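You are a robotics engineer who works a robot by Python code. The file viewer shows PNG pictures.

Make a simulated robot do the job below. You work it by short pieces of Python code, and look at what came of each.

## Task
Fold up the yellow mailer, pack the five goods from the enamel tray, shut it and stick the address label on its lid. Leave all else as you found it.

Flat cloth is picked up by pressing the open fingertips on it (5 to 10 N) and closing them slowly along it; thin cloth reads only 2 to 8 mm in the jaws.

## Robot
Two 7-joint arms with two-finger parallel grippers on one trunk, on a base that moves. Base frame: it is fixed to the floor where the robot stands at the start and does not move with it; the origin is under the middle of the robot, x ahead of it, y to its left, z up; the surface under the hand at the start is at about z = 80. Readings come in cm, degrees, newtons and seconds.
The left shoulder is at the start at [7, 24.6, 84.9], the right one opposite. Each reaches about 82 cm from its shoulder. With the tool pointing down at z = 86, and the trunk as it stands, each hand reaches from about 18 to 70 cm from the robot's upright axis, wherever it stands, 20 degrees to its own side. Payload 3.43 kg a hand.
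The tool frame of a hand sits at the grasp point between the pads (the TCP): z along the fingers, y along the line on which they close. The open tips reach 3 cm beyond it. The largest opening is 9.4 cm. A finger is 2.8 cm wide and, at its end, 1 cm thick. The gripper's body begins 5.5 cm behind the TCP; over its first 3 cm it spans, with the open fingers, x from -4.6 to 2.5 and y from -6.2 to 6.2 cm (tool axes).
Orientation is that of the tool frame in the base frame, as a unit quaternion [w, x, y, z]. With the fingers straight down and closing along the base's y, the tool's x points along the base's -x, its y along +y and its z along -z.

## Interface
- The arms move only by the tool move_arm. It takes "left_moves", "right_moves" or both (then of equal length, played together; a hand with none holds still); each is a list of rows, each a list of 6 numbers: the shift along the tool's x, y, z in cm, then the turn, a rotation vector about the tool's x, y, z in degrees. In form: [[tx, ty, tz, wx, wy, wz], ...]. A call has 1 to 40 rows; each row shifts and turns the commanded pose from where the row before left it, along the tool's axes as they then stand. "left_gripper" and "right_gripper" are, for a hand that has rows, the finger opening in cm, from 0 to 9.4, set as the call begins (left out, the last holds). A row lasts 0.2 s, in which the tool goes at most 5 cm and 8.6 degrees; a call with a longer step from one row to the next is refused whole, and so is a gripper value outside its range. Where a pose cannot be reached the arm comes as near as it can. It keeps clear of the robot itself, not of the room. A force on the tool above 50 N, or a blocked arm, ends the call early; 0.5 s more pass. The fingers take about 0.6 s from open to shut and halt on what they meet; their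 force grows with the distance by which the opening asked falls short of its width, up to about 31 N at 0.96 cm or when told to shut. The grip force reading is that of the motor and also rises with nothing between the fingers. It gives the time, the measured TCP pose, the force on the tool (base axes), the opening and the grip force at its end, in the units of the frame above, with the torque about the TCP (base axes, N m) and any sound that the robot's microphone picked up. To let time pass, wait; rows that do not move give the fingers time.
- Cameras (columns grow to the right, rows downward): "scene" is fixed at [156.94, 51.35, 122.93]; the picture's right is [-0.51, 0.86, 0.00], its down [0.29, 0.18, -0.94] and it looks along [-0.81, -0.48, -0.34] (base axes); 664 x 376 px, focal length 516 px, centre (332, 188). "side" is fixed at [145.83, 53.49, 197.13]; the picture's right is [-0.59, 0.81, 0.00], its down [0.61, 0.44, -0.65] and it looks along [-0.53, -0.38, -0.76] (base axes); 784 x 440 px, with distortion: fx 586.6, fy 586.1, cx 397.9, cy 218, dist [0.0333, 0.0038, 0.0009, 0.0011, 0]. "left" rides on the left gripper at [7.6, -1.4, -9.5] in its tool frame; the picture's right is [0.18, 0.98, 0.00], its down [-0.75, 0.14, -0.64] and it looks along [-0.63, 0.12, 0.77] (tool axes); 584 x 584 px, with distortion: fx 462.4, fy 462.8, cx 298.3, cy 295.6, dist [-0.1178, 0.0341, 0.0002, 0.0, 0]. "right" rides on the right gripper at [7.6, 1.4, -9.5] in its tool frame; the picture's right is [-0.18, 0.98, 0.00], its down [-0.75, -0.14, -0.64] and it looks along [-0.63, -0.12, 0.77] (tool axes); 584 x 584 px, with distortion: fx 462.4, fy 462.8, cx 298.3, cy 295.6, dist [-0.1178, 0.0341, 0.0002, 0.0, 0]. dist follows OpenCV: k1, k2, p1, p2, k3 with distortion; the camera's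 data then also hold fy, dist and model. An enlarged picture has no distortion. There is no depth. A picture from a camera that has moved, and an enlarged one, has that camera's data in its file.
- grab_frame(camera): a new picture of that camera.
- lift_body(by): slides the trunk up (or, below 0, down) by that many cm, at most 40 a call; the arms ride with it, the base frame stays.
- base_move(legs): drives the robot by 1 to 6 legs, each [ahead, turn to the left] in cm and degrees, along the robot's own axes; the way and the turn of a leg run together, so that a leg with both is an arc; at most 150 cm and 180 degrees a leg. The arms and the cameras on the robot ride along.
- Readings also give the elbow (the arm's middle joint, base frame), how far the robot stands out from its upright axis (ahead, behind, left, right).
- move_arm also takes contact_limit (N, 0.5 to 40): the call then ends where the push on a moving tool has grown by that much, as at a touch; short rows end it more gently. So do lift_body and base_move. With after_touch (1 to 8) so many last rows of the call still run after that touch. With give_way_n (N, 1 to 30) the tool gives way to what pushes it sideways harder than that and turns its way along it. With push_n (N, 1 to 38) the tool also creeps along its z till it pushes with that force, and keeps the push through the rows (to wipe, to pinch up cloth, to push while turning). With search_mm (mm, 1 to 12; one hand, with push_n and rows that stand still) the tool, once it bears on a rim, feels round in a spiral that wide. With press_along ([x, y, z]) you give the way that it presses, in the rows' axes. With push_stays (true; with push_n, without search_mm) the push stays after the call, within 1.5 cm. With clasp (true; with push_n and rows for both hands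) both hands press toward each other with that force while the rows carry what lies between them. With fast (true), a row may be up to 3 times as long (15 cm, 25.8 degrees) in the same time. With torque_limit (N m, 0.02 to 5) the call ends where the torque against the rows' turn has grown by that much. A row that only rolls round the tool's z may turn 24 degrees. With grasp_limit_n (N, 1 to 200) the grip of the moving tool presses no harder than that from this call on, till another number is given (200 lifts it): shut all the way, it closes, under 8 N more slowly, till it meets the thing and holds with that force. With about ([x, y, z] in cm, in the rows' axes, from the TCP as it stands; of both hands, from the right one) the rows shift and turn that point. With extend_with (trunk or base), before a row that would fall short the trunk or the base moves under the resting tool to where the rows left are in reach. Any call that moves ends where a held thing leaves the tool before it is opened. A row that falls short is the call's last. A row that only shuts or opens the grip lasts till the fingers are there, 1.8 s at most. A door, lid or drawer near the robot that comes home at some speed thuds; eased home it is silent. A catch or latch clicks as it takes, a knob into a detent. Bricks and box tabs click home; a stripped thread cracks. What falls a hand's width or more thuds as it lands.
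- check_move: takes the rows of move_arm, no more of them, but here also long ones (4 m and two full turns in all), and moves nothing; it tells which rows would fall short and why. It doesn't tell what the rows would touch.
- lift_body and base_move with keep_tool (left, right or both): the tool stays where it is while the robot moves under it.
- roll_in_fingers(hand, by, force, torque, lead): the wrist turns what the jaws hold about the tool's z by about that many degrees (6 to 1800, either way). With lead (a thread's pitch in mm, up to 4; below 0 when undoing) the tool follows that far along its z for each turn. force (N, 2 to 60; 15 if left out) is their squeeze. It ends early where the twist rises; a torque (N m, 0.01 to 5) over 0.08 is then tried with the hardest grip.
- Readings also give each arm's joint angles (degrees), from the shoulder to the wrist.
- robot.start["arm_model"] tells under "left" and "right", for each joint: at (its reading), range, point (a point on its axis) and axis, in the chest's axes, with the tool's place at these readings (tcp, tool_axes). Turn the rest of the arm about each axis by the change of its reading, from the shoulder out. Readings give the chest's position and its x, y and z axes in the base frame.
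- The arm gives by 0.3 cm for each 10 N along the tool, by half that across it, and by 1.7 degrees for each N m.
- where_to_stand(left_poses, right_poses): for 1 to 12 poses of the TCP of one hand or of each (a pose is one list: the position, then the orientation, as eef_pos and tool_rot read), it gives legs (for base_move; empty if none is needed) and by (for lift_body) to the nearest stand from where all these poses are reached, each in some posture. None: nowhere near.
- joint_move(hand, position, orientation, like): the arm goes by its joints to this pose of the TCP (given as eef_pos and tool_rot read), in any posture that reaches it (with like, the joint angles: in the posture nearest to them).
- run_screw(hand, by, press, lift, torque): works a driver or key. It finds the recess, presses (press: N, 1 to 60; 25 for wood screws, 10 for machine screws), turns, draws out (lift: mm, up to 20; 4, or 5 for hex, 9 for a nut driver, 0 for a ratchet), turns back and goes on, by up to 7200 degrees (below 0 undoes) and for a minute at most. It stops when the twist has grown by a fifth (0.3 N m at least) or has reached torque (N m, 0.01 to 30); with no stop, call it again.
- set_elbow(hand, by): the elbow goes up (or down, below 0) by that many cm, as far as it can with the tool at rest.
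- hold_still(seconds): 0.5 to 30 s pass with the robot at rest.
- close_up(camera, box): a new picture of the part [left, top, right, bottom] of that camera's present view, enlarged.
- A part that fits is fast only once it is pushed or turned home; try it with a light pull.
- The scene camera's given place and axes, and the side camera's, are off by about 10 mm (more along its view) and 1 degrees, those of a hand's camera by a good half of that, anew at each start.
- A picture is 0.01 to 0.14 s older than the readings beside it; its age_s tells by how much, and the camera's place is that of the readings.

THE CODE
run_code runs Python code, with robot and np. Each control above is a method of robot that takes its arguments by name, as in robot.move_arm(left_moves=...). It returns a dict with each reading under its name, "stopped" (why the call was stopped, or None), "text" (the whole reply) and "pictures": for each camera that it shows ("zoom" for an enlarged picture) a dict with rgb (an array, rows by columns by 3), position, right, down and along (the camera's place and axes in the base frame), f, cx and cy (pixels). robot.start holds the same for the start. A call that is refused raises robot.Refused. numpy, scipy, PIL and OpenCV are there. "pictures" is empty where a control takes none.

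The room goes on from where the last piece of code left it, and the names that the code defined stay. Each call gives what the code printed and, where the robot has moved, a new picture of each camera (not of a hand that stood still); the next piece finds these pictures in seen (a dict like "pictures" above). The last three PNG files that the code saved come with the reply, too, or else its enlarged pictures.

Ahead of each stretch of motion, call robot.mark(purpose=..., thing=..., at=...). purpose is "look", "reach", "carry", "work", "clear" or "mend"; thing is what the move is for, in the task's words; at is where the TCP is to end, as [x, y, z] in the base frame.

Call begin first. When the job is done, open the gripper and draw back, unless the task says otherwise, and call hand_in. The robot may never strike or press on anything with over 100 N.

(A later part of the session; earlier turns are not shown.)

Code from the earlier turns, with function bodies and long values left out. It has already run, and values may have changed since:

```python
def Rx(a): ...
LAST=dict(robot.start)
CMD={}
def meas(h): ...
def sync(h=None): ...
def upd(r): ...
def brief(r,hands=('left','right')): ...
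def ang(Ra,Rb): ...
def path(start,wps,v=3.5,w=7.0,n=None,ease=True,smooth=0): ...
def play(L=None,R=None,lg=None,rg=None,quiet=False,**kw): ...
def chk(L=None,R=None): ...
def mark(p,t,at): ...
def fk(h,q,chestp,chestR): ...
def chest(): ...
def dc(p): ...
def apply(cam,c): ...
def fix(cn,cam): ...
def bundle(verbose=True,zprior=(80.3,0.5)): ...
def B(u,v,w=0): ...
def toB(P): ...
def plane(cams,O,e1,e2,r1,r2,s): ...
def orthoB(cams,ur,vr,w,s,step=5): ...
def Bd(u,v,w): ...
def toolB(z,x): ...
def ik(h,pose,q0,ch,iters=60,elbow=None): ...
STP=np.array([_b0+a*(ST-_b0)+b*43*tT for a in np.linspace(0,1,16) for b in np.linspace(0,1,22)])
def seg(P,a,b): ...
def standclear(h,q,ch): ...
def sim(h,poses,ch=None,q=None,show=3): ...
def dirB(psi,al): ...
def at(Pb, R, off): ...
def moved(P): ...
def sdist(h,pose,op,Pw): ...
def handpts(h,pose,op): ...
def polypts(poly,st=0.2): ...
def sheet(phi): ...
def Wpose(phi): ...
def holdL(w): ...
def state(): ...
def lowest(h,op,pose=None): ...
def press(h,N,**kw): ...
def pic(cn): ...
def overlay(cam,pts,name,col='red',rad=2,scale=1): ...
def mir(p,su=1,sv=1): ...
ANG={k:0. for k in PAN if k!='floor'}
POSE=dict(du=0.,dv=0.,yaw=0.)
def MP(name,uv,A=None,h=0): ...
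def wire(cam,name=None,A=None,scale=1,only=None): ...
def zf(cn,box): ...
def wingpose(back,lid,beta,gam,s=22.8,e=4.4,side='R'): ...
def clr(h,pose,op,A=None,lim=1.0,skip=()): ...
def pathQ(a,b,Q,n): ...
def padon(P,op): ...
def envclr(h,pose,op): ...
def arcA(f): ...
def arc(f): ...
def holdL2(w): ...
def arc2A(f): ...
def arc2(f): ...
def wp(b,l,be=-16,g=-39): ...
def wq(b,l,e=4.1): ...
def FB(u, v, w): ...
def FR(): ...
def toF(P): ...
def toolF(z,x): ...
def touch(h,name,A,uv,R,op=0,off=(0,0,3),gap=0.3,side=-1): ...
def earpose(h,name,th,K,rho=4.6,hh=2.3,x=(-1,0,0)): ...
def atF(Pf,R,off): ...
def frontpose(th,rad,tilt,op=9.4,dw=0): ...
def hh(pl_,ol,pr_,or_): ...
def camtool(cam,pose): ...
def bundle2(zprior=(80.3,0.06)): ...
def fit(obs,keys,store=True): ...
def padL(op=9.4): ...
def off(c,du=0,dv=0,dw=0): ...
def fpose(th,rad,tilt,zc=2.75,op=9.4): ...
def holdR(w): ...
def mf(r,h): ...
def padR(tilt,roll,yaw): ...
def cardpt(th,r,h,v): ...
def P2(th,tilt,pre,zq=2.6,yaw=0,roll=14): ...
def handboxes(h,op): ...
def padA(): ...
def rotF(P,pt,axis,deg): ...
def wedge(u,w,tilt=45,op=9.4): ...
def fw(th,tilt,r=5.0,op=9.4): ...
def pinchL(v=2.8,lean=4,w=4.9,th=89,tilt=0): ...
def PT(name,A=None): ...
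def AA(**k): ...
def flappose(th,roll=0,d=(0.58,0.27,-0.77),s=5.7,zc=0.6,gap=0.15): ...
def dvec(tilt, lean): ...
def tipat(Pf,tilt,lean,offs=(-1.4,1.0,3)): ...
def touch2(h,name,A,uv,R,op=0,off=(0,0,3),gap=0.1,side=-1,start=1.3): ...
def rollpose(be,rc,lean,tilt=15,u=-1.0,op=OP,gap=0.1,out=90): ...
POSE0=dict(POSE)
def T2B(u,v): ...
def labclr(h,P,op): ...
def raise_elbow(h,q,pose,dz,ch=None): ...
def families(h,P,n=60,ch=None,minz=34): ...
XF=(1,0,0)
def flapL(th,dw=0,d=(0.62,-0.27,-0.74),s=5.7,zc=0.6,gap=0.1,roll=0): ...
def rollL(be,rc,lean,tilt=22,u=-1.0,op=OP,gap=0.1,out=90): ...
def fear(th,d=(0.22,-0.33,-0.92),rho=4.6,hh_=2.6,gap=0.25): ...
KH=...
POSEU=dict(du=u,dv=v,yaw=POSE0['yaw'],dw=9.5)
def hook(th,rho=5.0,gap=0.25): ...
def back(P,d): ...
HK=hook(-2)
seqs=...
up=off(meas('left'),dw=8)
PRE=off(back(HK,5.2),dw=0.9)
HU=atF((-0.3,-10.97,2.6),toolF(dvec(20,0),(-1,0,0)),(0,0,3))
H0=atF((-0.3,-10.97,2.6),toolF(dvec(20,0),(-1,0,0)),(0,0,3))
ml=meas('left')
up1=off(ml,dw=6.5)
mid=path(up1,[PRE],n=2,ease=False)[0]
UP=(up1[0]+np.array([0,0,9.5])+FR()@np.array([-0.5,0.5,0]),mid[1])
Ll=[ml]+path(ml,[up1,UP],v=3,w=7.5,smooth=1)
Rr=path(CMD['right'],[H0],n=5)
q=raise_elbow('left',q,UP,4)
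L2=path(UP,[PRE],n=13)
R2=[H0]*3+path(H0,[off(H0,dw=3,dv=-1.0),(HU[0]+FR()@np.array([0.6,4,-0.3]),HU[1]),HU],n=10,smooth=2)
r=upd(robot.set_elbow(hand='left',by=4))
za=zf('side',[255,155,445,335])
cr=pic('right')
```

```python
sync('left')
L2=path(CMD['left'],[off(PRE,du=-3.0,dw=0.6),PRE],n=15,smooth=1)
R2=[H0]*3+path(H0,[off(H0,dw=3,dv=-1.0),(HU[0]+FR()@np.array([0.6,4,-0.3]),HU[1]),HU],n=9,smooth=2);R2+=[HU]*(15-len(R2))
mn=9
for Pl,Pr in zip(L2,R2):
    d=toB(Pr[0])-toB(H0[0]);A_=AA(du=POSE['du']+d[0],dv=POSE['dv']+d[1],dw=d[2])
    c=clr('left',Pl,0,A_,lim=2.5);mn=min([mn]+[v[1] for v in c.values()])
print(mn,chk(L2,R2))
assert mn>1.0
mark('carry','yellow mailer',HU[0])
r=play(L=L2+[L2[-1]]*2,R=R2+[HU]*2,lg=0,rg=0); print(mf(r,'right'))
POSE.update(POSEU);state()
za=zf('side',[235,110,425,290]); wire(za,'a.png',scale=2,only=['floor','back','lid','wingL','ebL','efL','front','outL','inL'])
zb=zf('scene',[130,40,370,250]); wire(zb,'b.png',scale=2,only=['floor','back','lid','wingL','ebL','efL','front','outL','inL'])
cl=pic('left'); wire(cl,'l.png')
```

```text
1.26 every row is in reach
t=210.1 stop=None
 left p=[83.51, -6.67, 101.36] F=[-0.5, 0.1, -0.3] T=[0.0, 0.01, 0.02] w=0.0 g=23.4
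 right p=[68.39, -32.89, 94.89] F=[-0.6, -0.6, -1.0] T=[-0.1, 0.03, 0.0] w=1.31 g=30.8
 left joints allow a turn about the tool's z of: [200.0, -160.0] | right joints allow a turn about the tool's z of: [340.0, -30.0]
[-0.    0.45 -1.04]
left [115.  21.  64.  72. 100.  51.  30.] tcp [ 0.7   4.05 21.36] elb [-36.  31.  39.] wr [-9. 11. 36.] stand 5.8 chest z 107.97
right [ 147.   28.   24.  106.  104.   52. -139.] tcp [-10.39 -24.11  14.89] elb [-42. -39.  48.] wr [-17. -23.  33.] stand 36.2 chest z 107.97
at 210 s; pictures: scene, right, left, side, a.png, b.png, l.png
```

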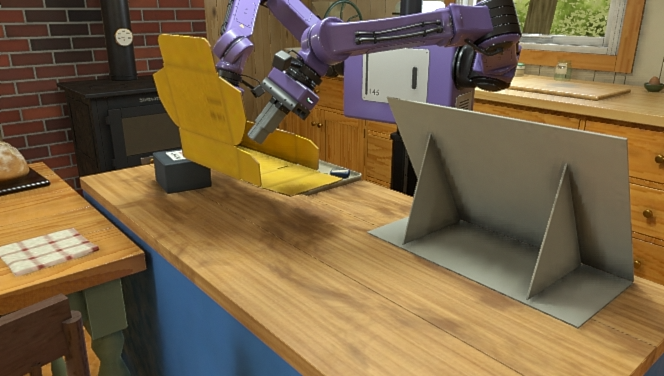

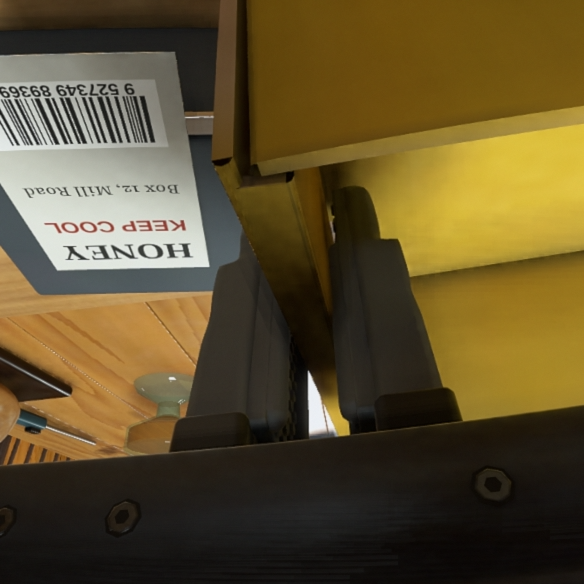

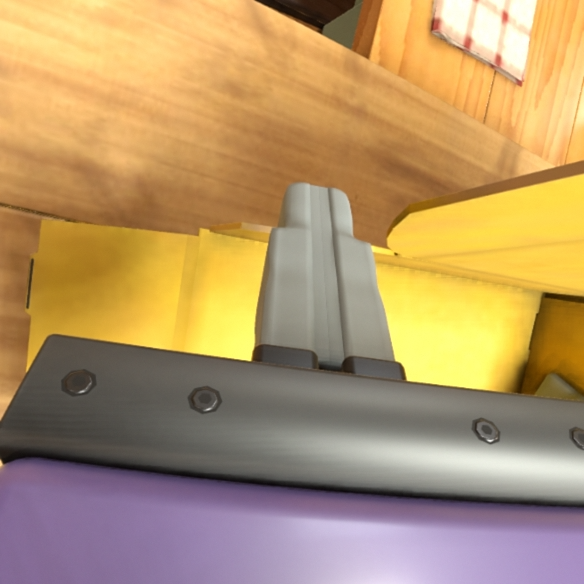

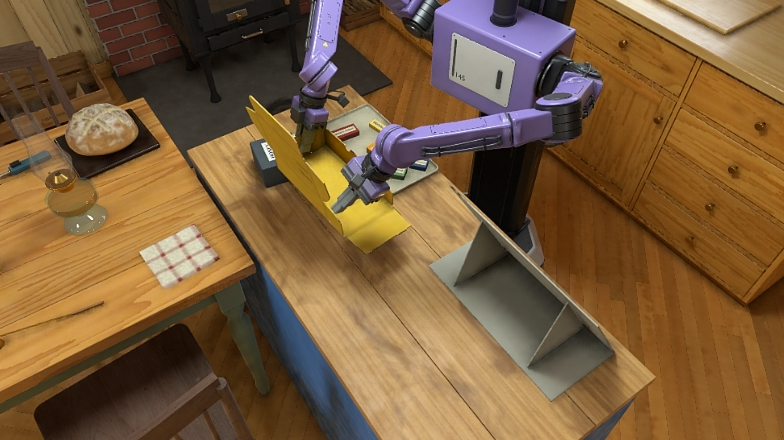

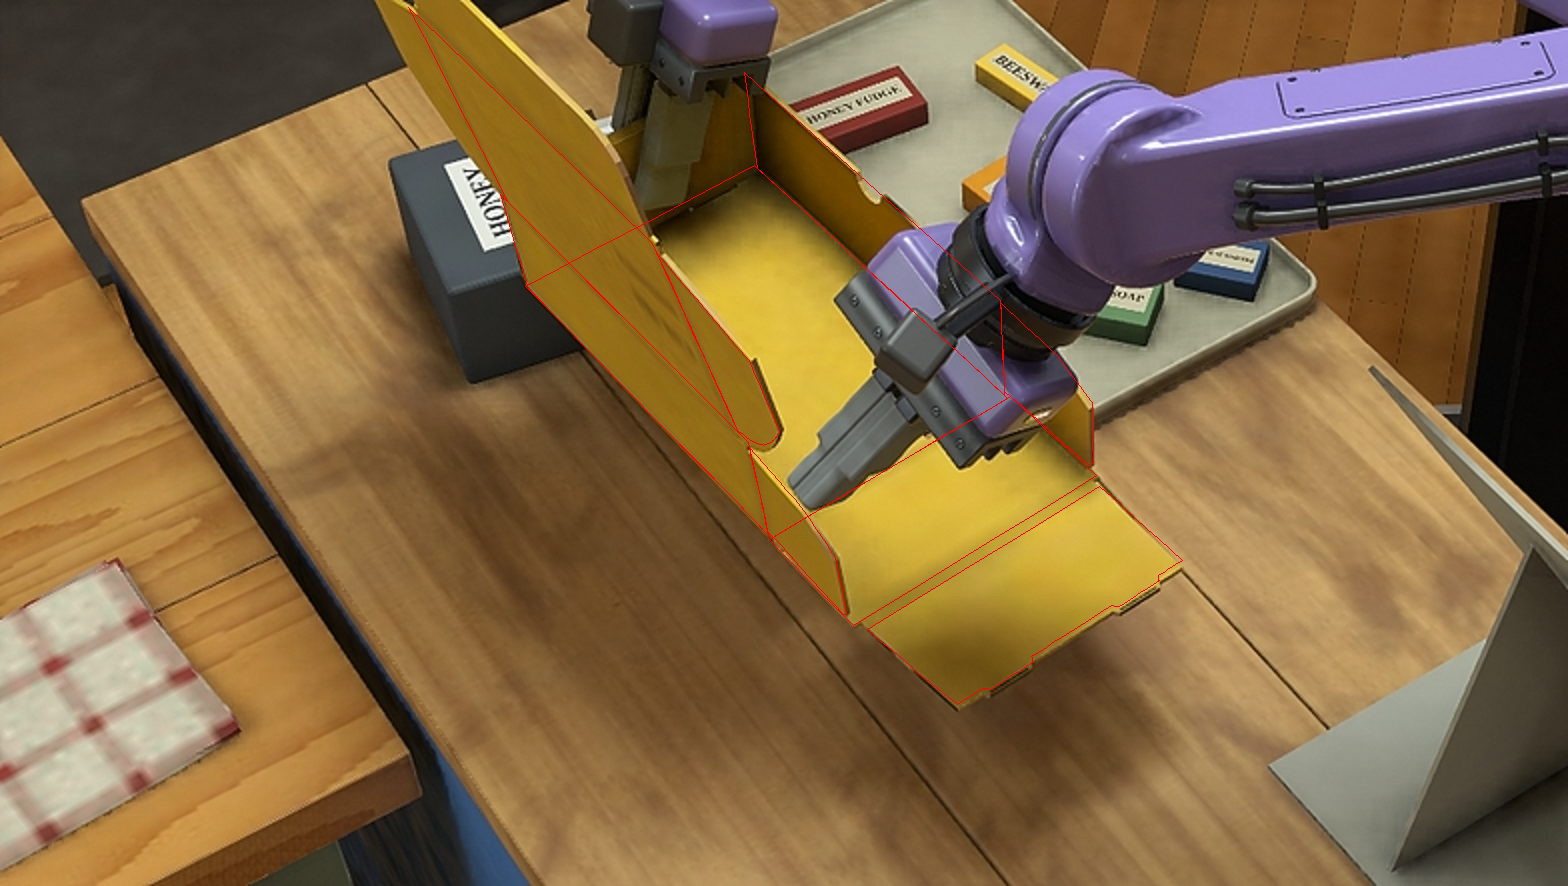

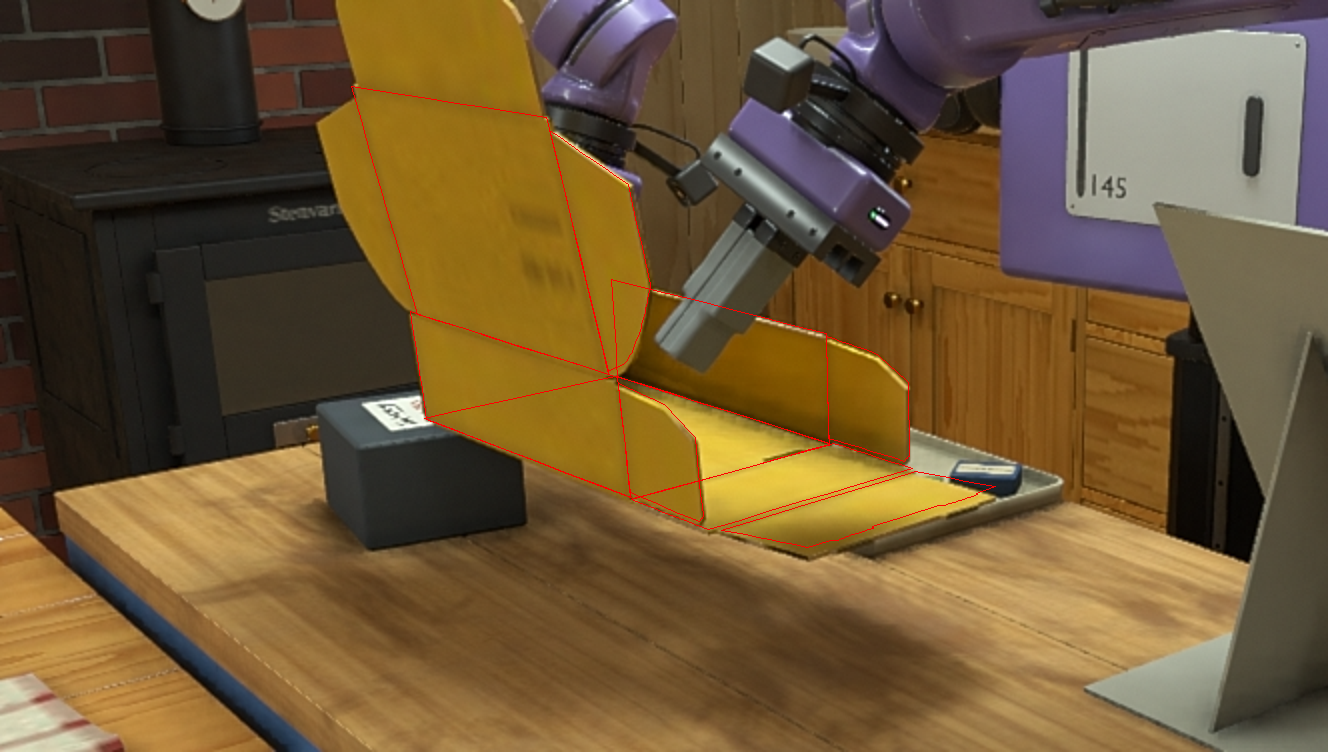

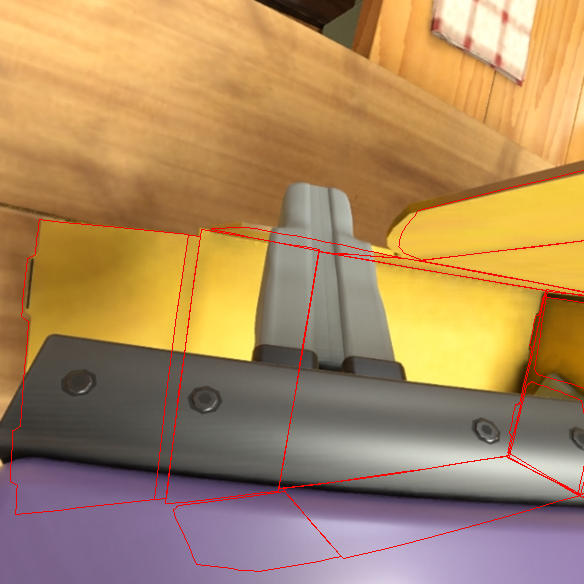

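```python
CRL=pic('right'); ZLAB=zf('right',[0,30,290,320])
ANG.update(spL=0.5,inL=0.5,ebL=-1)
sync('left')
ths=[8,20,33,46,60,74,88,102,115,126,133,136]
Ll=path(CMD['left'],[hook(-3,gap=0.45)],n=4)+[hook(t,gap=0.15) for t in ths]
for P,t in zip(Ll,[-1]*4+ths): print(t,toF(P[0]),clr('left',P,0,AA(ebL=t),lim=1.0),hh(P,0,meas('right'),1.3))
print(chk(L=Ll))
mark('work','left rear ear of the mailer',Ll[-1][0])
r=play(L=Ll+[Ll[-1]]*2); print(mf(r,'left'),mf(r,'right'))
za=zf('side',[285,160,385,260]); wire(za,'a.png',A=AA(ebL=130),scale=1,only=['floor','back','ebL','efL','front'])
cl=pic('left'); wire(cl,'l.png',A=AA(ebL=130),only=['floor','back','ebL','efL','front','lid'])
```

```text
-1 [ 7.08 17.8  11.02] {'wingL': ('fp1', 0.98)} ('body', 18.7)
-1 [ 8.1  17.22  9.34] {'ebL': ('fp0', 0.77), 'wingL': ('fp2', 0.63)} ('body', 18.3)
-1 [ 9.13 16.65  7.66] {'ebL': ('fp0', 0.64), 'wingL': ('fp2', 0.78)} ('body', 17.8)
-1 [ 9.64 16.36  6.82] {'ebL': ('fp1', 0.58), 'wingL': ('body', 0.22)} ('body', 17.7)
8 [ 8.39 16.79  6.74] {'ebL': ('fp1', 0.16)} ('body', 17.8)
20 [ 7.39 17.07  6.58] {'ebL': ('fp1', 0.15)} ('body', 17.8)
33 [ 6.13 17.07  6.41] {'ebL': ('fp1', 0.16)} ('body', 17.7)
46 [ 4.84 16.69  6.26] {'ebL': ('fp1', 0.15)} ('body', 17.2)
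60 [ 3.58 15.87  6.35] {'ebL': ('fp1', 0.15)} ('body', 16.4)
74 [ 2.58 14.65  6.42] {'ebL': ('fp0', 0.16)} ('body', 15.2)
88 [ 1.97 13.41  6.47] {'ebL': ('fp0', 0.16)} ('body', 14.0)
102 [ 1.69 12.12  6.5 ] {'ebL': ('fp0', 0.16)} ('body', 12.6)
115 [ 1.58 11.17  6.52] {'ebL': ('fp0', 0.15)} ('body', 11.7)
126 [ 1.66 10.28  6.52] {'ebL': ('fp0', 0.16)} ('body', 10.7)
133 [1.78 9.72 6.53] {'ebL': ('fp0', 0.16)} ('body', 10.1)
136 [1.93 9.41 6.52] {'ebL': ('fp0', 0.16)} ('body', 9.8)
every row is in reach
t=213.8 stop=None
 left p=[76.92, -13.87, 95.95] F=[0.0, 1.8, -0.7] T=[0.02, -0.01, 0.06] w=0.0 g=23.5
 left joints allow a turn about the tool's z of: [200.0, -160.0]
[-0.11  1.91 -0.06] [-0.21 -1.29 -0.99]
at 214 s; pictures: scene, left, side, a.png, l.png
```

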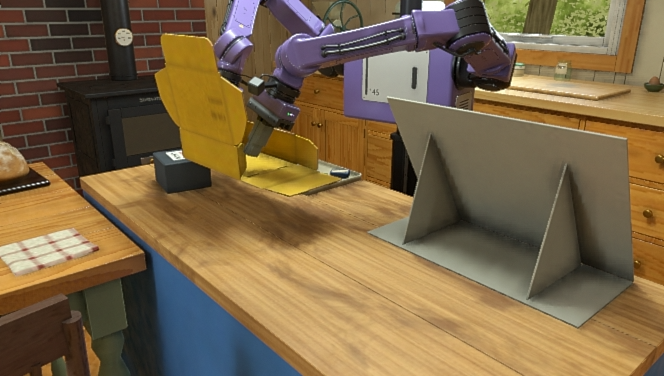

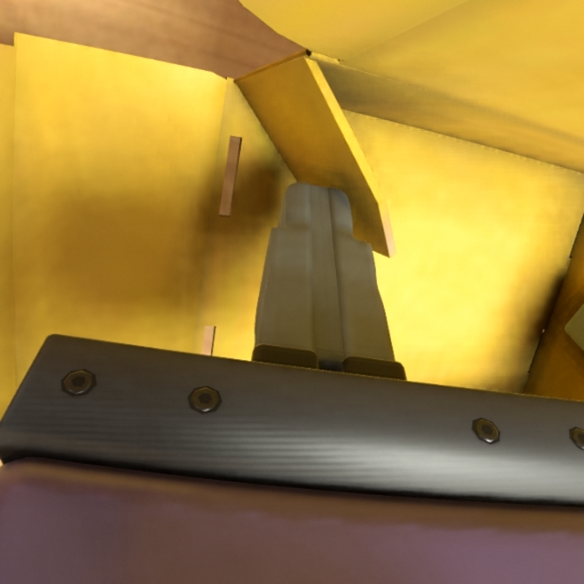

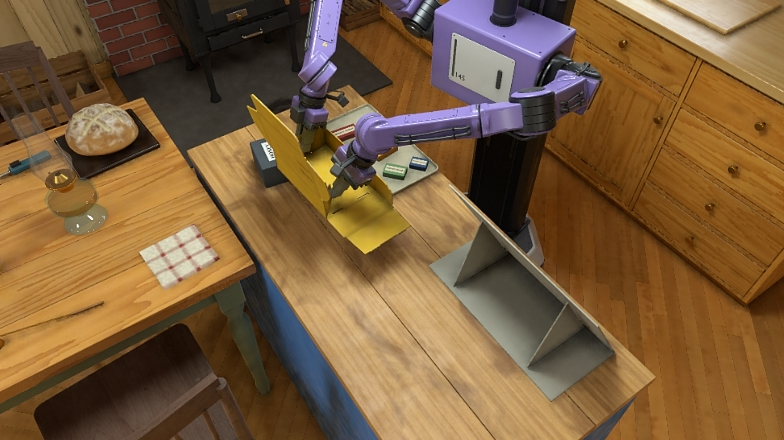

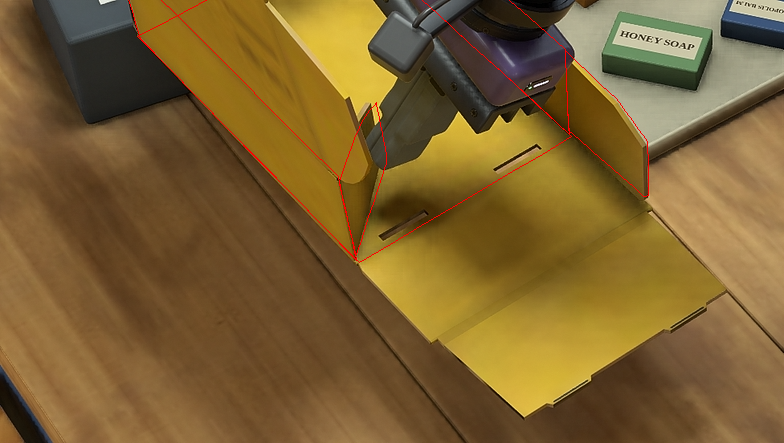

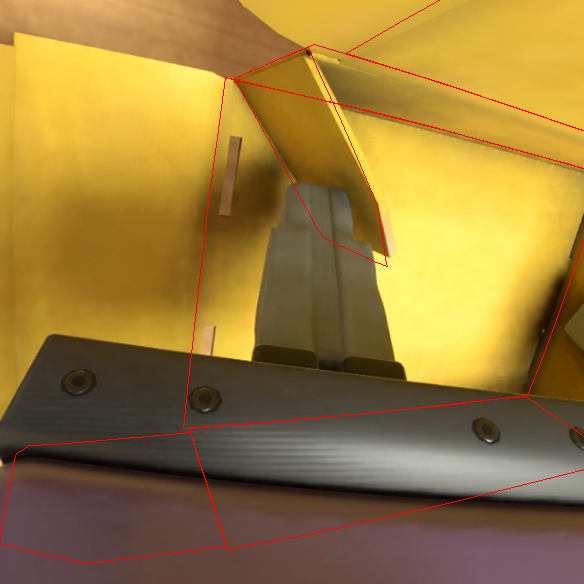

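```python
ANG['ebL']=88
F0=fear(-3,gap=0.5);c=CMD['left']
Rm=path(c,[F0],n=2,ease=False)[0][1]
wps=[off(c,dv=4.6,du=-0.6,dw=0.6),(FB(-2.5,16.2,9.6),Rm),(FB(-6.5,16.7,10.9),F0[1]),off(F0,dw=4.9,du=-0.5),off(F0,du=-0.2,dw=1.0)]
La=path(c,wps,v=2.4,w=6,smooth=1)+[F0]
ths=[8,20,33,46,60,74,88,102,115,126,133,136]
Lb=[fear(t,gap=0.15) for t in ths]
for P in La: print(toF(P[0]),clr('left',P,0,lim=1.3))
for P,t in zip(Lb,ths): print(t,toF(P[0]),clr('left',P,0,AA(efL=t),lim=1.0))
print(chk(L=La+Lb)); sim('left',La+Lb,show=3);
```

```text
[ 1.75 10.76  6.7 ] {'ebL': ('fm0', -0.35), 'wingL': ('cam', 1.29)}
[ 1.37 12.54  7.02] {'ebL': ('fp0', -0.47)}
[ 0.48 14.18  7.65] {'ebL': ('fp0', 0.96)}
[-0.97 15.31  8.6 ] {}
[-2.76 16.06  9.56] {}
[-4.75 16.47 10.29] {}
[-6.86 16.6  10.66] {'efL': ('fm0', 1.1)}
[-8.86 16.57 10.46] {}
[-10.14  16.5    9.45] {'efL': ('fp0', 0.9)}
[-10.41  16.48   7.88] {'efL': ('fm0', 0.98)}
[-10.31  16.48   6.5 ] {'efL': ('fm0', 0.88)}
[-10.11  16.48   5.5 ] {'efL': ('fm0', 0.68)}
8 [-8.87 16.76  5.5 ] {'efL': ('fp0', 0.16)}
20 [-7.92 16.87  5.5 ] {'efL': ('fp0', 0.15)}
33 [-6.81 16.73  5.5 ] {'efL': ('fp0', 0.16)}
46 [-5.7  16.27  5.5 ] {'efL': ('fp0', 0.16)}
60 [-4.68 15.51  5.5 ] {'efL': ('fp0', 0.15)}
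74 [-3.88 14.45  5.5 ] {'efL': ('fp0', 0.15)}
88 [-3.4 13.3  5.5] {'efL': ('fp0', 0.15)}
102 [-3.16 12.43  5.5 ] {'efL': ('fp0', 0.16)}
115 [-3.12 11.48  5.5 ] {'efL': ('fp0', 0.15)}
126 [-3.2  10.71  5.5 ] {'efL': ('fp0', 0.16)}
133 [-3.27 10.27  5.5 ] {'efL': ('fp1', 0.16)}
136 [-3.34 10.06  5.5 ] {'efL': ('fp1', 0.15)}
every row is in reach
2 [116.  18.  62.  78. 103.  59.  29.] err 0.00 stand 6.5 elb [-36.  30.  39.] wr [-12.   7.  34.] d 52.4
5 [122.  27.  63.  88. 105.  67.  25.] err 0.00 stand 6.6 elb [-39.  34.  41.] wr [-15.  10.  37.] d 49.1
8 [126.  33.  61. 101. 104.  65.  32.] err 0.00 stand 5.6 elb [-41.  36.  42.] wr [-20.  11.  36.] d 44.3
11 [122.  33.  59. 103. 102.  59.  35.] err 0.01 stand 4.3 elb [-40.  36.  40.] wr [-20.  11.  32.] d 43.8
14 [119.  29.  60.  94. 104.  61.  29.] err 0.00 stand 4.0 elb [-39.  35.  40.] wr [-16.  11.  32.] d 47.0
17 [116.  22.  62.  85. 105.  63.  26.] err 0.00 stand 5.4 elb [-37.  32.  39.] wr [-14.   8.  32.] d 50.2
20 [115.  17.  63.  81. 106.  63.  28.] err 0.01 stand 6.8 elb [-36.  29.  39.] wr [-13.   5.  32.] d 51.5
23 [115.  15.  63.  80. 106.  63.  30.] err 0.00 stand 7.7 elb [-36.  28.  39.] wr [-13.   4.  32.] d 51.6
at 214 s; pictures: scene, side
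```

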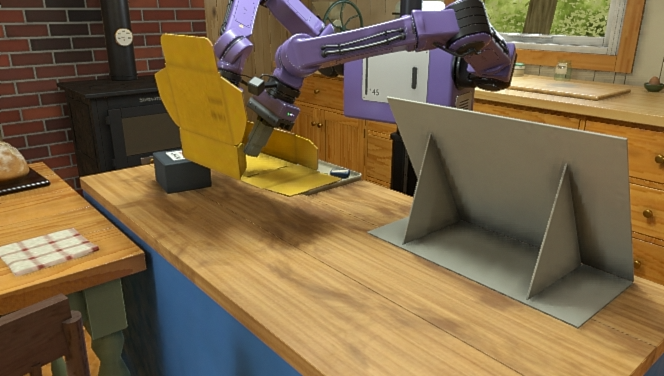

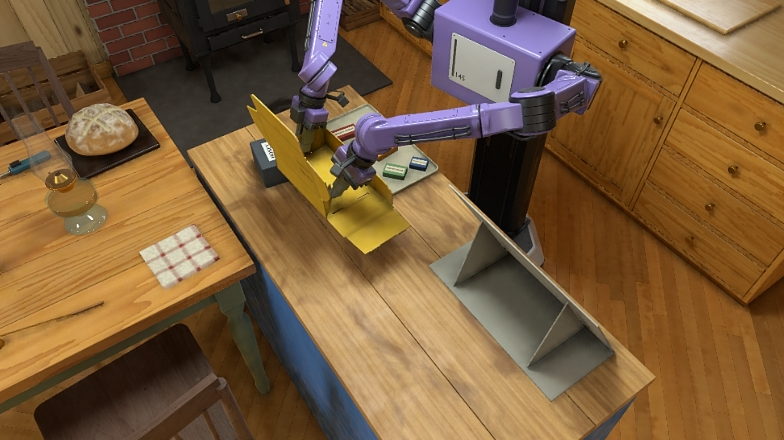

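```python
mark('work','left front ear of the mailer',Lb[-1][0])
r=play(L=La+Lb+[Lb[-1]]*2); print(mf(r,'left'),mf(r,'right'))
za=zf('side',[285,160,385,260]); wire(za,'a.png',A=AA(efL=130),scale=1,only=['floor','back','ebL','efL','front'])
cl=pic('left'); wire(cl,'l.png',A=AA(efL=130),only=['floor','back','ebL','efL','front','outL'])
zb=zf('scene',[210,120,330,210]); wire(zb,'b.png',A=AA(efL=130),only=['floor','back','ebL','efL','front','outL'])
```

```text
t=219.1 stop=None
 left p=[71.95, -11.72, 94.93] F=[0.8, 1.5, 0.5] T=[0.01, 0.0, 0.01] w=0.0 g=23.6
 left joints allow a turn about the tool's z of: [200.0, -150.0]
[0.16 1.64 0.43] [-0.44 -2.   -0.92]
at 219 s; pictures: scene, left, side, a.png, l.png, b.png
```

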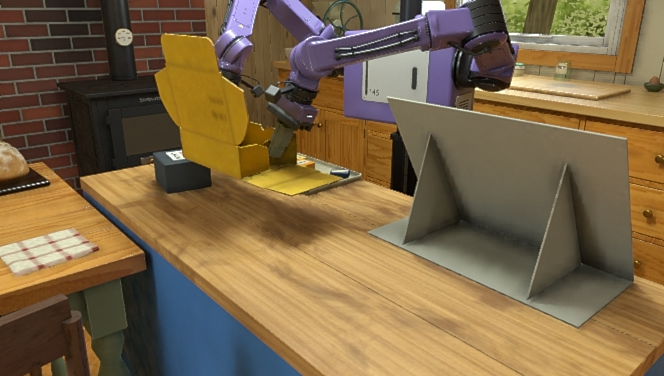

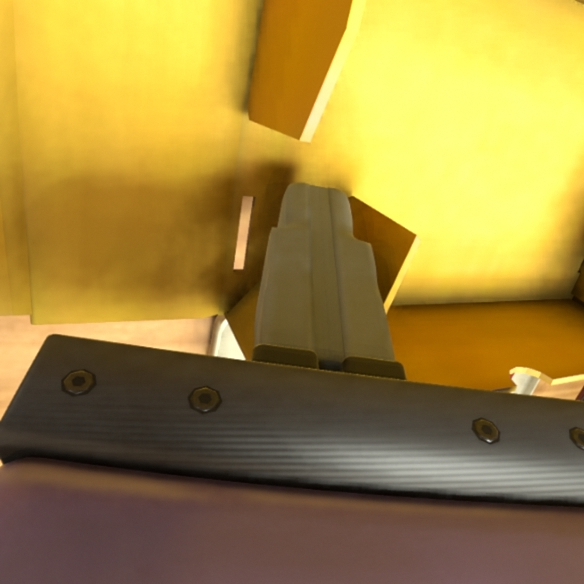

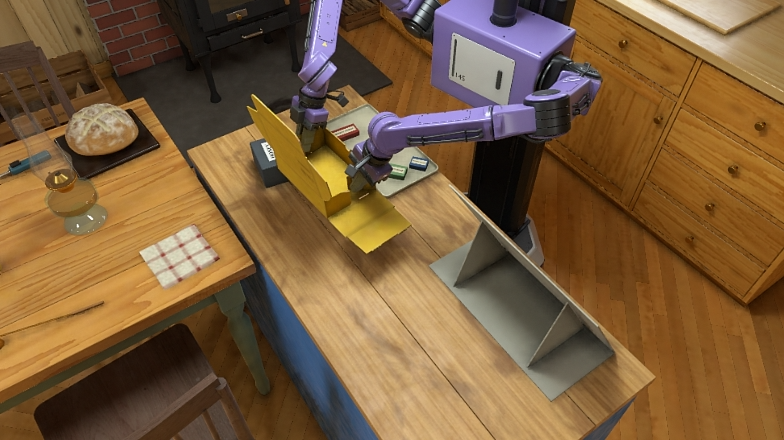

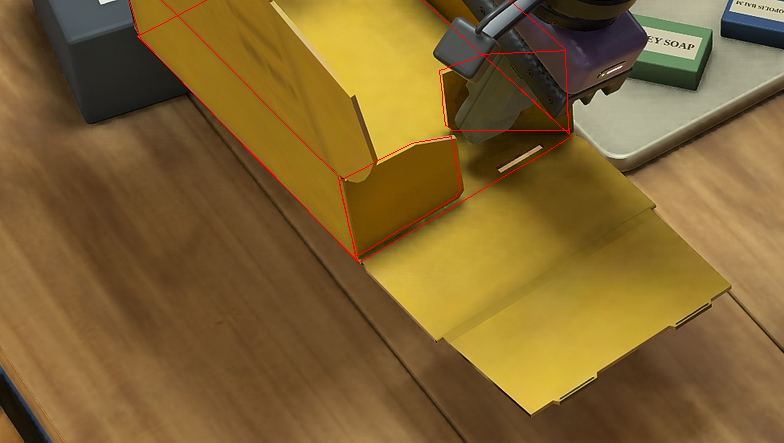

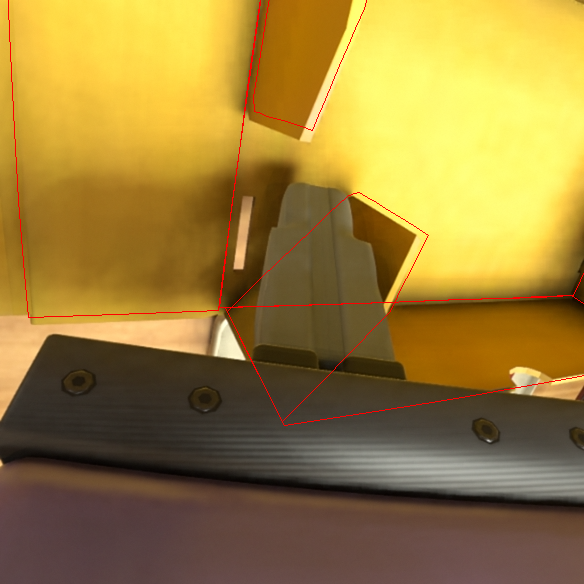

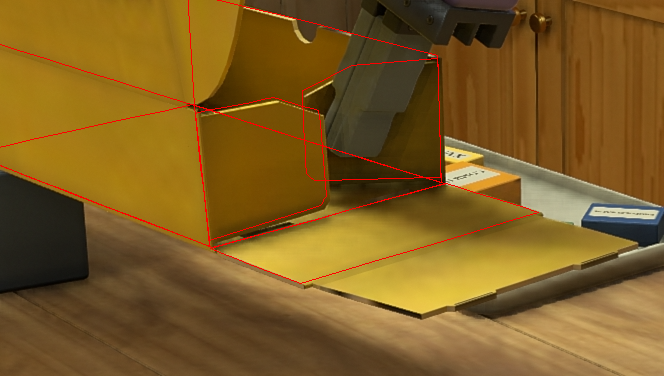

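```python
ANG.update(efL=86,ebL=87.5)
u,v=T2B(-5,-11.5);POSED=dict(du=u,dv=v,yaw=POSE0['yaw'],dw=0.)
def posek(th):
    f=min(1,np.sin(np.radians(th))/np.sin(np.radians(76)));g=min(1,f/0.6)
    return dict(du=POSEU['du']+(POSED['du']-POSEU['du'])*g,dv=POSEU['dv']+(POSED['dv']-POSEU['dv'])*g,dw=9.5*(1-f))
def flapI(th,s=10.6,gap=0.1,zc=0.4):
    lean=np.interp(th,[0,40,80],[7,12,16]);b=0.5+3.5*min(1,th/15)
    A_=AA(outL=th,spL=b,inL=b,**posek(th))
    return touch2('left','inL',A_,(-6.95,11.25+s),toolF(dvec(40,-lean),XF),0,off=(1.4,1.0,zc),gap=gap,start=1),A_
def rightk(A_,dz=0): return (HU[0]+Bd(A_['du']-POSEU['du'],A_['dv']-POSEU['dv'],A_['dw']-9.5+dz),HU[1])
U0,_=flapI(0,gap=0.7);W0=off(U0,du=-3.2)
c=CMD['left'];Rm=path(c,[W0],n=3,ease=False)
wps=[off(c,dv=4.4,du=-0.2,dw=0.1),(FB(-6.8,18.2,5.4),Rm[0][1]),(FB(-11.4,20.6,4.0),Rm[1][1]),off(W0,dw=1.2,du=-0.3),off(W0,du=0.3)]
La=path(c,wps,v=2.4,w=6,smooth=1)+path(off(W0,du=0.3),[U0],n=3,ease=False)
for P in La: print(toF(P[0]),clr('left',P,0,lim=1.3))
q=sim('left',La,show=2)
Lb=[];Rb=[]
for th in [2,8,16,25,34,43,52,61,69,76,82,86,88.5]:
    P,A_=flapI(th);Lb.append(P);Rb.append(rightk(A_,-0.2 if th>80 else 0))
    print(th,toB(P[0]),clr('left',P,0,A_,lim=1.0),envclr('right',Rb[-1],1.3),labclr('right',Rb[-1],1.3))
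sim('left',Lb,q=q,show=2); sim('right',Rb,show=4);
```

```text
[-3.4  11.52  5.54] {'efL': ('fm0', -0.49)}
[-3.72 13.48  5.56] {'efL': ('fp0', 0.26)}
[-4.63 15.5   5.53] {}
[-6.09 17.23  5.38] {}
[-7.87 18.64  5.03] {}
[-9.72 19.77  4.4 ] {}
[-11.08  20.81   3.25] {}
[-11.6   21.81   1.44] {}
[-11.55  22.53  -0.4 ] {}
[-11.18  22.77  -1.72] {}
[-10.22  22.77  -1.72] {}
[-9.25 22.77 -1.72] {}
[-8.28 22.77 -1.72] {'inL': ('fp1', 0.69)}
1 [116.  21.  63.  84. 105.  63.  27.] err 0.00 stand 5.9 elb [-36.  31.  39.] wr [-13.   7.  33.] d 50.6
3 [122.  29.  58.  98.  97.  55.  37.] err 0.00 stand 4.4 elb [-39.  35.  41.] wr [-18.  11.  32.] d 45.6
5 [130.  35.  50. 114.  82.  47.  56.] err 0.01 stand 3.4 elb [-42.  38.  43.] wr [-24.  13.  30.] d 39.3
7 [133.  37.  42. 123.  57.  43.  79.] err 0.00 stand 1.9 elb [-43.  38.  43.] wr [-28.  14.  26.] d 35.0
9 [128.  36.  40. 124.  40.  44.  91.] err 0.00 stand 1.7 elb [-42.  38.  41.] wr [-28.  14.  22.] d 34.8
11 [126.  34.  41. 120.  43.  42.  89.] err 0.02 stand 2.5 elb [-41.  38.  41.] wr [-26.  14.  22.] d 36.7
12 [126.  33.  41. 118.  45.  41.  88.] err 0.02 stand 3.0 elb [-41.  37.  41.] wr [-25.  14.  22.] d 37.6
2 [-13.52  10.46   8.74] {'inL': ('fp1', 0.11)} tab 11.4(fp0) disp 3.8(fm0) ('fm0', 4.4)
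8 [-13.43  10.89   8.93] {'inL': ('fp1', 0.11)} tab 10.4(fp0) disp 3.0(fm0) ('fm0', 4.0)
16 [-13.32  11.25   9.13] {'inL': ('fp1', 0.11)} tab 9.0(fp0) disp 2.4(fm0) ('fm0', 3.9)
25 [-13.24  11.44   9.17] {'inL': ('fp1', 0.11)} tab 7.6(fp0) disp 2.6(fm0) ('fm1', 4.3)
34 [-13.19  11.31   9.26] {'inL': ('fp1', 0.11)} tab 6.2(fp0) disp 3.1(fm1) ('fm2', 4.4)
43 [-13.28  10.41   9.34] {'inL': ('fp1', 0.11)} tab 5.0(fp0) disp 2.9(fm1) ('fm2', 4.0)
52 [-13.41   9.2    9.42] {'inL': ('fp1', 0.11)} tab 4.0(fp0) disp 2.5(fm2) ('fm2', 3.9)
61 [-13.56   7.81   9.5 ] {'outL': ('fp0', 0.83), 'spL': ('fp0', 0.75), 'inL': ('fp1', 0.1)} tab 3.2(fp0) disp 2.4(fm2) ('body', 3.2)
69 [-13.71   6.48   9.55] {'outL': ('fp0', 0.27), 'spL': ('fp0', 0.28), 'inL': ('fp1', 0.1)} tab 2.6(fp0) disp 2.4(fm2) ('body', 2.7)
76 [-13.82   5.48   9.57] {'outL': ('fp0', 0.04), 'spL': ('fp0', 0.05), 'inL': ('fp0', 0.1)} tab 2.2(fp0) disp 2.4(fm2) ('body', 2.3)
82 [-13.89   4.75   9.81] {'outL': ('fp0', 0.13), 'spL': ('fp0', 0.09), 'inL': ('fp0', 0.09)} tab 2.0(fp0) disp 2.4(fm2) ('body', 2.1)
86 [-13.95   4.27   9.96] {'front': ('fp0', 0.79), 'efL': ('fp0', 0.87), 'outL': ('fp0', 0.2), 'spL': ('fp0', 0.1), 'inL': ('fp0', 0.1)} tab 2.0(fp0) disp 2.4(fm2) ('body', 2.1)
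88.5 [-13.98   3.96  10.05] {'front': ('fp0', 0.61), 'efL': ('fp0', 0.72), 'outL': ('fp0', 0.26), 'spL': ('fp0', 0.09), 'inL': ('fp0', 0.09)} tab 2.0(fp0) disp 2.4(fm2) ('body', 2.1)
1 [128.  35.  41. 118.  48.  40.  85.] err 0.01 stand 2.2 elb [-42.  38.  41.] wr [-25.  15.  23.] d 37.5
3 [128.  38.  41. 118.  50.  37.  84.] err 0.01 stand 1.5 elb [-42.  39.  41.] wr [-25.  16.  23.] d 37.6
5 [127.  38.  42. 117.  51.  35.  85.] err 0.01 stand 2.0 elb [-42.  39.  40.] wr [-25.  16.  24.] d 37.8
7 [124.  36.  45. 117.  51.  36.  89.] err 0.00 stand 3.9 elb [-41.  38.  40.] wr [-25.  14.  24.] d 38.0
9 [123.  33.  48. 116.  50.  37.  92.] err 0.02 stand 5.3 elb [-40.  37.  40.] wr [-25.  12.  24.] d 38.3
11 [122.  32.  49. 116.  50.  37.  92.] err 0.00 stand 6.2 elb [-40.  36.  40.] wr [-25.  11.  24.] d 38.5
12 [122.  31.  49. 115.  50.  38.  93.] err 0.00 stand 6.5 elb [-40.  36.  40.] wr [-25.  10.  24.] d 38.5
3 [ 141.   24.   25.  104.  102.   48. -132.] err 0.00 stand 34.7 elb [-39. -37.  47.] wr [-16. -21.  29.] d 43.2
7 [ 135.   21.   24.  103.   99.   42. -125.] err 0.01 stand 34.8 elb [-37. -36.  45.] wr [-16. -20.  24.] d 43.7
11 [ 133.   21.   23.  103.   98.   40. -123.] err 0.00 stand 35.0 elb [-37. -35.  45.] wr [-16. -20.  23.] d 43.8
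12 [ 133.   21.   23.  103.   98.   40. -123.] err 0.00 stand 35.0 elb [-37. -35.  45.] wr [-16. -20.  23.] d 43.8
at 219 s; pictures: none, as the robot has not moved
```

```python
def posek(th):
    f=min(1,np.sin(np.radians(th))/np.sin(np.radians(76)));g=np.clip((f-0.2)/0.6,0,1)
    return dict(du=POSEU['du']+(POSED['du']-POSEU['du'])*g,dv=POSEU['dv']+(POSED['dv']-POSEU['dv'])*g,dw=9.5*(1-f))
sk=lambda th: np.interp(th,[0,35,88],[10.0,10.0,12.2])
U0,_=flapI(0,s=10.0,gap=0.7);W0=off(U0,du=-3.2)
c=CMD['left'];Rm=path(c,[W0],n=3,ease=False)
wps=[off(c,dv=4.4,du=-0.2,dw=0.1),(FB(-6.8,18.0,5.4),Rm[0][1]),(FB(-11.4,20.2,4.0),Rm[1][1]),off(W0,dw=1.2,du=-0.3),off(W0,du=0.3)]
La=path(c,wps,v=2.4,w=6,smooth=1)+path(off(W0,du=0.3),[U0],n=3,ease=False)
Lb=[];Rb=[]
for th in [2,8,16,25,34,43,52,61,69,76,82,86,88.5]:
    P,A_=flapI(th,s=sk(th));Lb.append(P);Rb.append(rightk(A_,-0.2 if th>80 else 0))
    print(th,clr('left',P,0,A_,lim=1.0),envclr('right',Rb[-1],1.3),labclr('right',Rb[-1],1.3),round(min(sdist('left',P,0,STP).values()),1))
POSE.update(POSED)
c=Lb[-1];print('corner',toF(c[0]+c[1]@np.array([1.4,1,3])))
def tipatL(Pf,tilt,lean): return atF(Pf,toolF(dvec(tilt,-lean),XF),(1.4,1.0,3))
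Lc=path(c,[tipatL((-3.6,11.4,9.9),31,15),tipatL((0.2,11.2,10.3),22,14)],v=1.5,w=5,smooth=1)
for P in Lc: print(toF(P[0]),clr('left',P,0,AA(outL=89,spL=4,inL=4),lim=1.5))
Lall=La+Lb+Lc;Rall=[HU]*len(La)+Rb+[Rb[-1]]*len(Lc)
POSE.update(POSEU)
sim('left',Lall,show=3);print(len(Lall),chk(Lall,Rall))
```

```text
2 {'inL': ('fp1', 0.11)} tab 11.4(fp0) disp 3.8(fm0) ('fm0', 4.3) 3.9
8 {'inL': ('fp1', 0.11)} tab 10.4(fp0) disp 2.9(fm0) ('fm0', 3.5) 3.9
16 {'inL': ('fp1', 0.11)} tab 9.0(fp0) disp 1.8(fm0) ('fm0', 3.0) 3.6
25 {'inL': ('fp1', 0.11)} tab 7.6(fp0) disp 1.6(fm0) ('fm0', 3.4) 3.1
34 {'inL': ('fp1', 0.11)} tab 6.2(fp0) disp 2.3(fm0) ('fm1', 3.5) 2.8
43 {'inL': ('fp1', 0.11)} tab 5.0(fp0) disp 2.4(fm1) ('fm2', 3.6) 2.7
52 {'inL': ('fp1', 0.1)} tab 4.0(fp0) disp 2.5(fm2) ('fm2', 3.9) 3.0
61 {'outL': ('fp0', 0.91), 'spL': ('fp0', 0.77), 'inL': ('fp1', 0.1)} tab 3.2(fp0) disp 2.4(fm2) ('body', 3.2) 3.9
69 {'outL': ('fp0', 0.75), 'spL': ('fp0', 0.38), 'inL': ('fp1', 0.1)} tab 2.6(fp0) disp 2.4(fm2) ('body', 2.7) 4.9
76 {'spL': ('fp0', 0.61), 'inL': ('fp0', 0.11)} tab 2.2(fp0) disp 2.4(fm2) ('body', 2.3) 5.7
82 {'spL': ('fp0', 0.87), 'inL': ('fp0', 0.1)} tab 2.0(fp0) disp 2.4(fm2) ('body', 2.1) 6.5
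86 {'inL': ('fp0', 0.09)} tab 2.0(fp0) disp 2.4(fm2) ('body', 2.1) 7.1
88.5 {'inL': ('fp0', 0.09)} tab 2.0(fp0) disp 2.4(fm2) ('body', 2.1) 7.6
corner [-5.34 11.75 10.58]
[-7.66 13.12 11.56] {'spL': ('fp0', 0.95), 'inL': ('fp0', -0.04)}
[-6.72 13.   11.52] {'outL': ('fp0', 1.43), 'spL': ('fp0', 0.82), 'inL': ('fp0', -0.08)}
[-5.52 12.9  11.61] {'outL': ('fp0', 1.46), 'spL': ('fp0', 0.85), 'inL': ('fp0', -0.11)}
[-4.21 12.84 11.84] {'spL': ('fp0', 1.04), 'inL': ('fp0', -0.07)}
[-3.04 12.79 12.08] {'spL': ('fp0', 1.25), 'inL': ('fp0', -0.14)}
[-2.19 12.76 12.25] {'spL': ('fp0', 1.41), 'inL': ('fp0', -0.04)}
2 [118.  25.  61.  90. 103.  60.  30.] err 0.00 stand 5.4 elb [-38.  33.  40.] wr [-15.   9.  32.] d 48.6
5 [130.  35.  50. 114.  82.  47.  57.] err 0.01 stand 3.7 elb [-42.  37.  43.] wr [-24.  12.  30.] d 39.3
8 [130.  35.  41. 125.  42.  45.  90.] err 0.00 stand 2.2 elb [-42.  38.  42.] wr [-29.  13.  23.] d 34.3
11 [126.  33.  41. 120.  43.  43.  90.] err 0.02 stand 3.0 elb [-41.  37.  41.] wr [-26.  13.  22.] d 36.7
14 [127.  33.  42. 118.  47.  41.  87.] err 0.00 stand 3.2 elb [-41.  37.  41.] wr [-25.  14.  23.] d 37.6
17 [126.  36.  42. 117.  49.  37.  87.] err 0.01 stand 2.7 elb [-41.  38.  41.] wr [-25.  15.  23.] d 37.7
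20 [126.  36.  45. 117.  52.  36.  88.] err 0.00 stand 3.9 elb [-41.  38.  41.] wr [-25.  14.  24.] d 37.9
23 [125.  33.  48. 116.  54.  36.  90.] err 0.02 stand 6.0 elb [-40.  37.  41.] wr [-25.  11.  25.] d 38.3
26 [125.  29.  49. 113.  62.  36.  85.] err 0.00 stand 6.2 elb [-40.  35.  42.] wr [-24.  10.  26.] d 39.6
29 [122.  23.  52.  97.  93.  44.  50.] err 0.00 stand 4.3 elb [-38.  32.  41.] wr [-18.   9.  28.] d 46.0
31 [118.  20.  55.  87. 100.  51.  37.] err 0.00 stand 4.6 elb [-37.  31.  40.] wr [-14.   8.  29.] d 49.4
32 every row is in reach
at 219 s; pictures: scene, side
```

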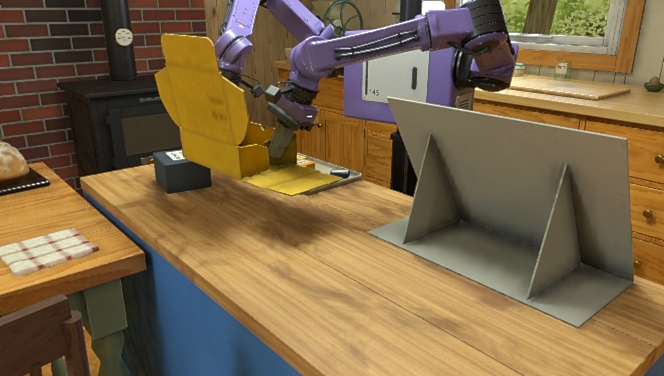

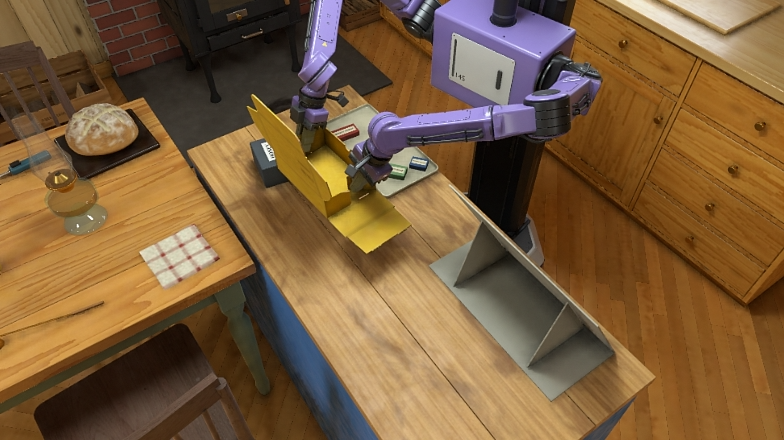

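```python
mark('reach','left side wall of the mailer',La[-1][0])
r=play(L=La); state()
za=zf('side',[300,160,460,270]); wire(za,'a.png',scale=1,only=['floor','back','ebL','efL','front','outL','inL'])
zb=zf('scene',[230,100,430,213]); wire(zb,'b.png',only=['floor','back','ebL','efL','front','outL','inL'])
```

```text
t=222.2 stop=None
 left p=[70.3, 1.11, 87.57] F=[0.4, -0.2, -0.7] T=[0.01, 0.0, -0.03] w=0.0 g=23.3
 left joints allow a turn about the tool's z of: [240.0, -160.0]
left [125.  33.  42. 118.  44.  42.  88.] tcp [-13.51   9.8    7.57] elb [-41.  37.  41.] wr [-25.  14.  22.] stand 3.4 chest z 107.97
right [ 147.   29.   24.  106.  104.   53. -139.] tcp [-10.4  -24.11  14.95] elb [-42. -39.  48.] wr [-17. -23.  33.] stand 36.2 chest z 107.97
at 222 s; pictures: scene, left, side, a.png, b.png
```

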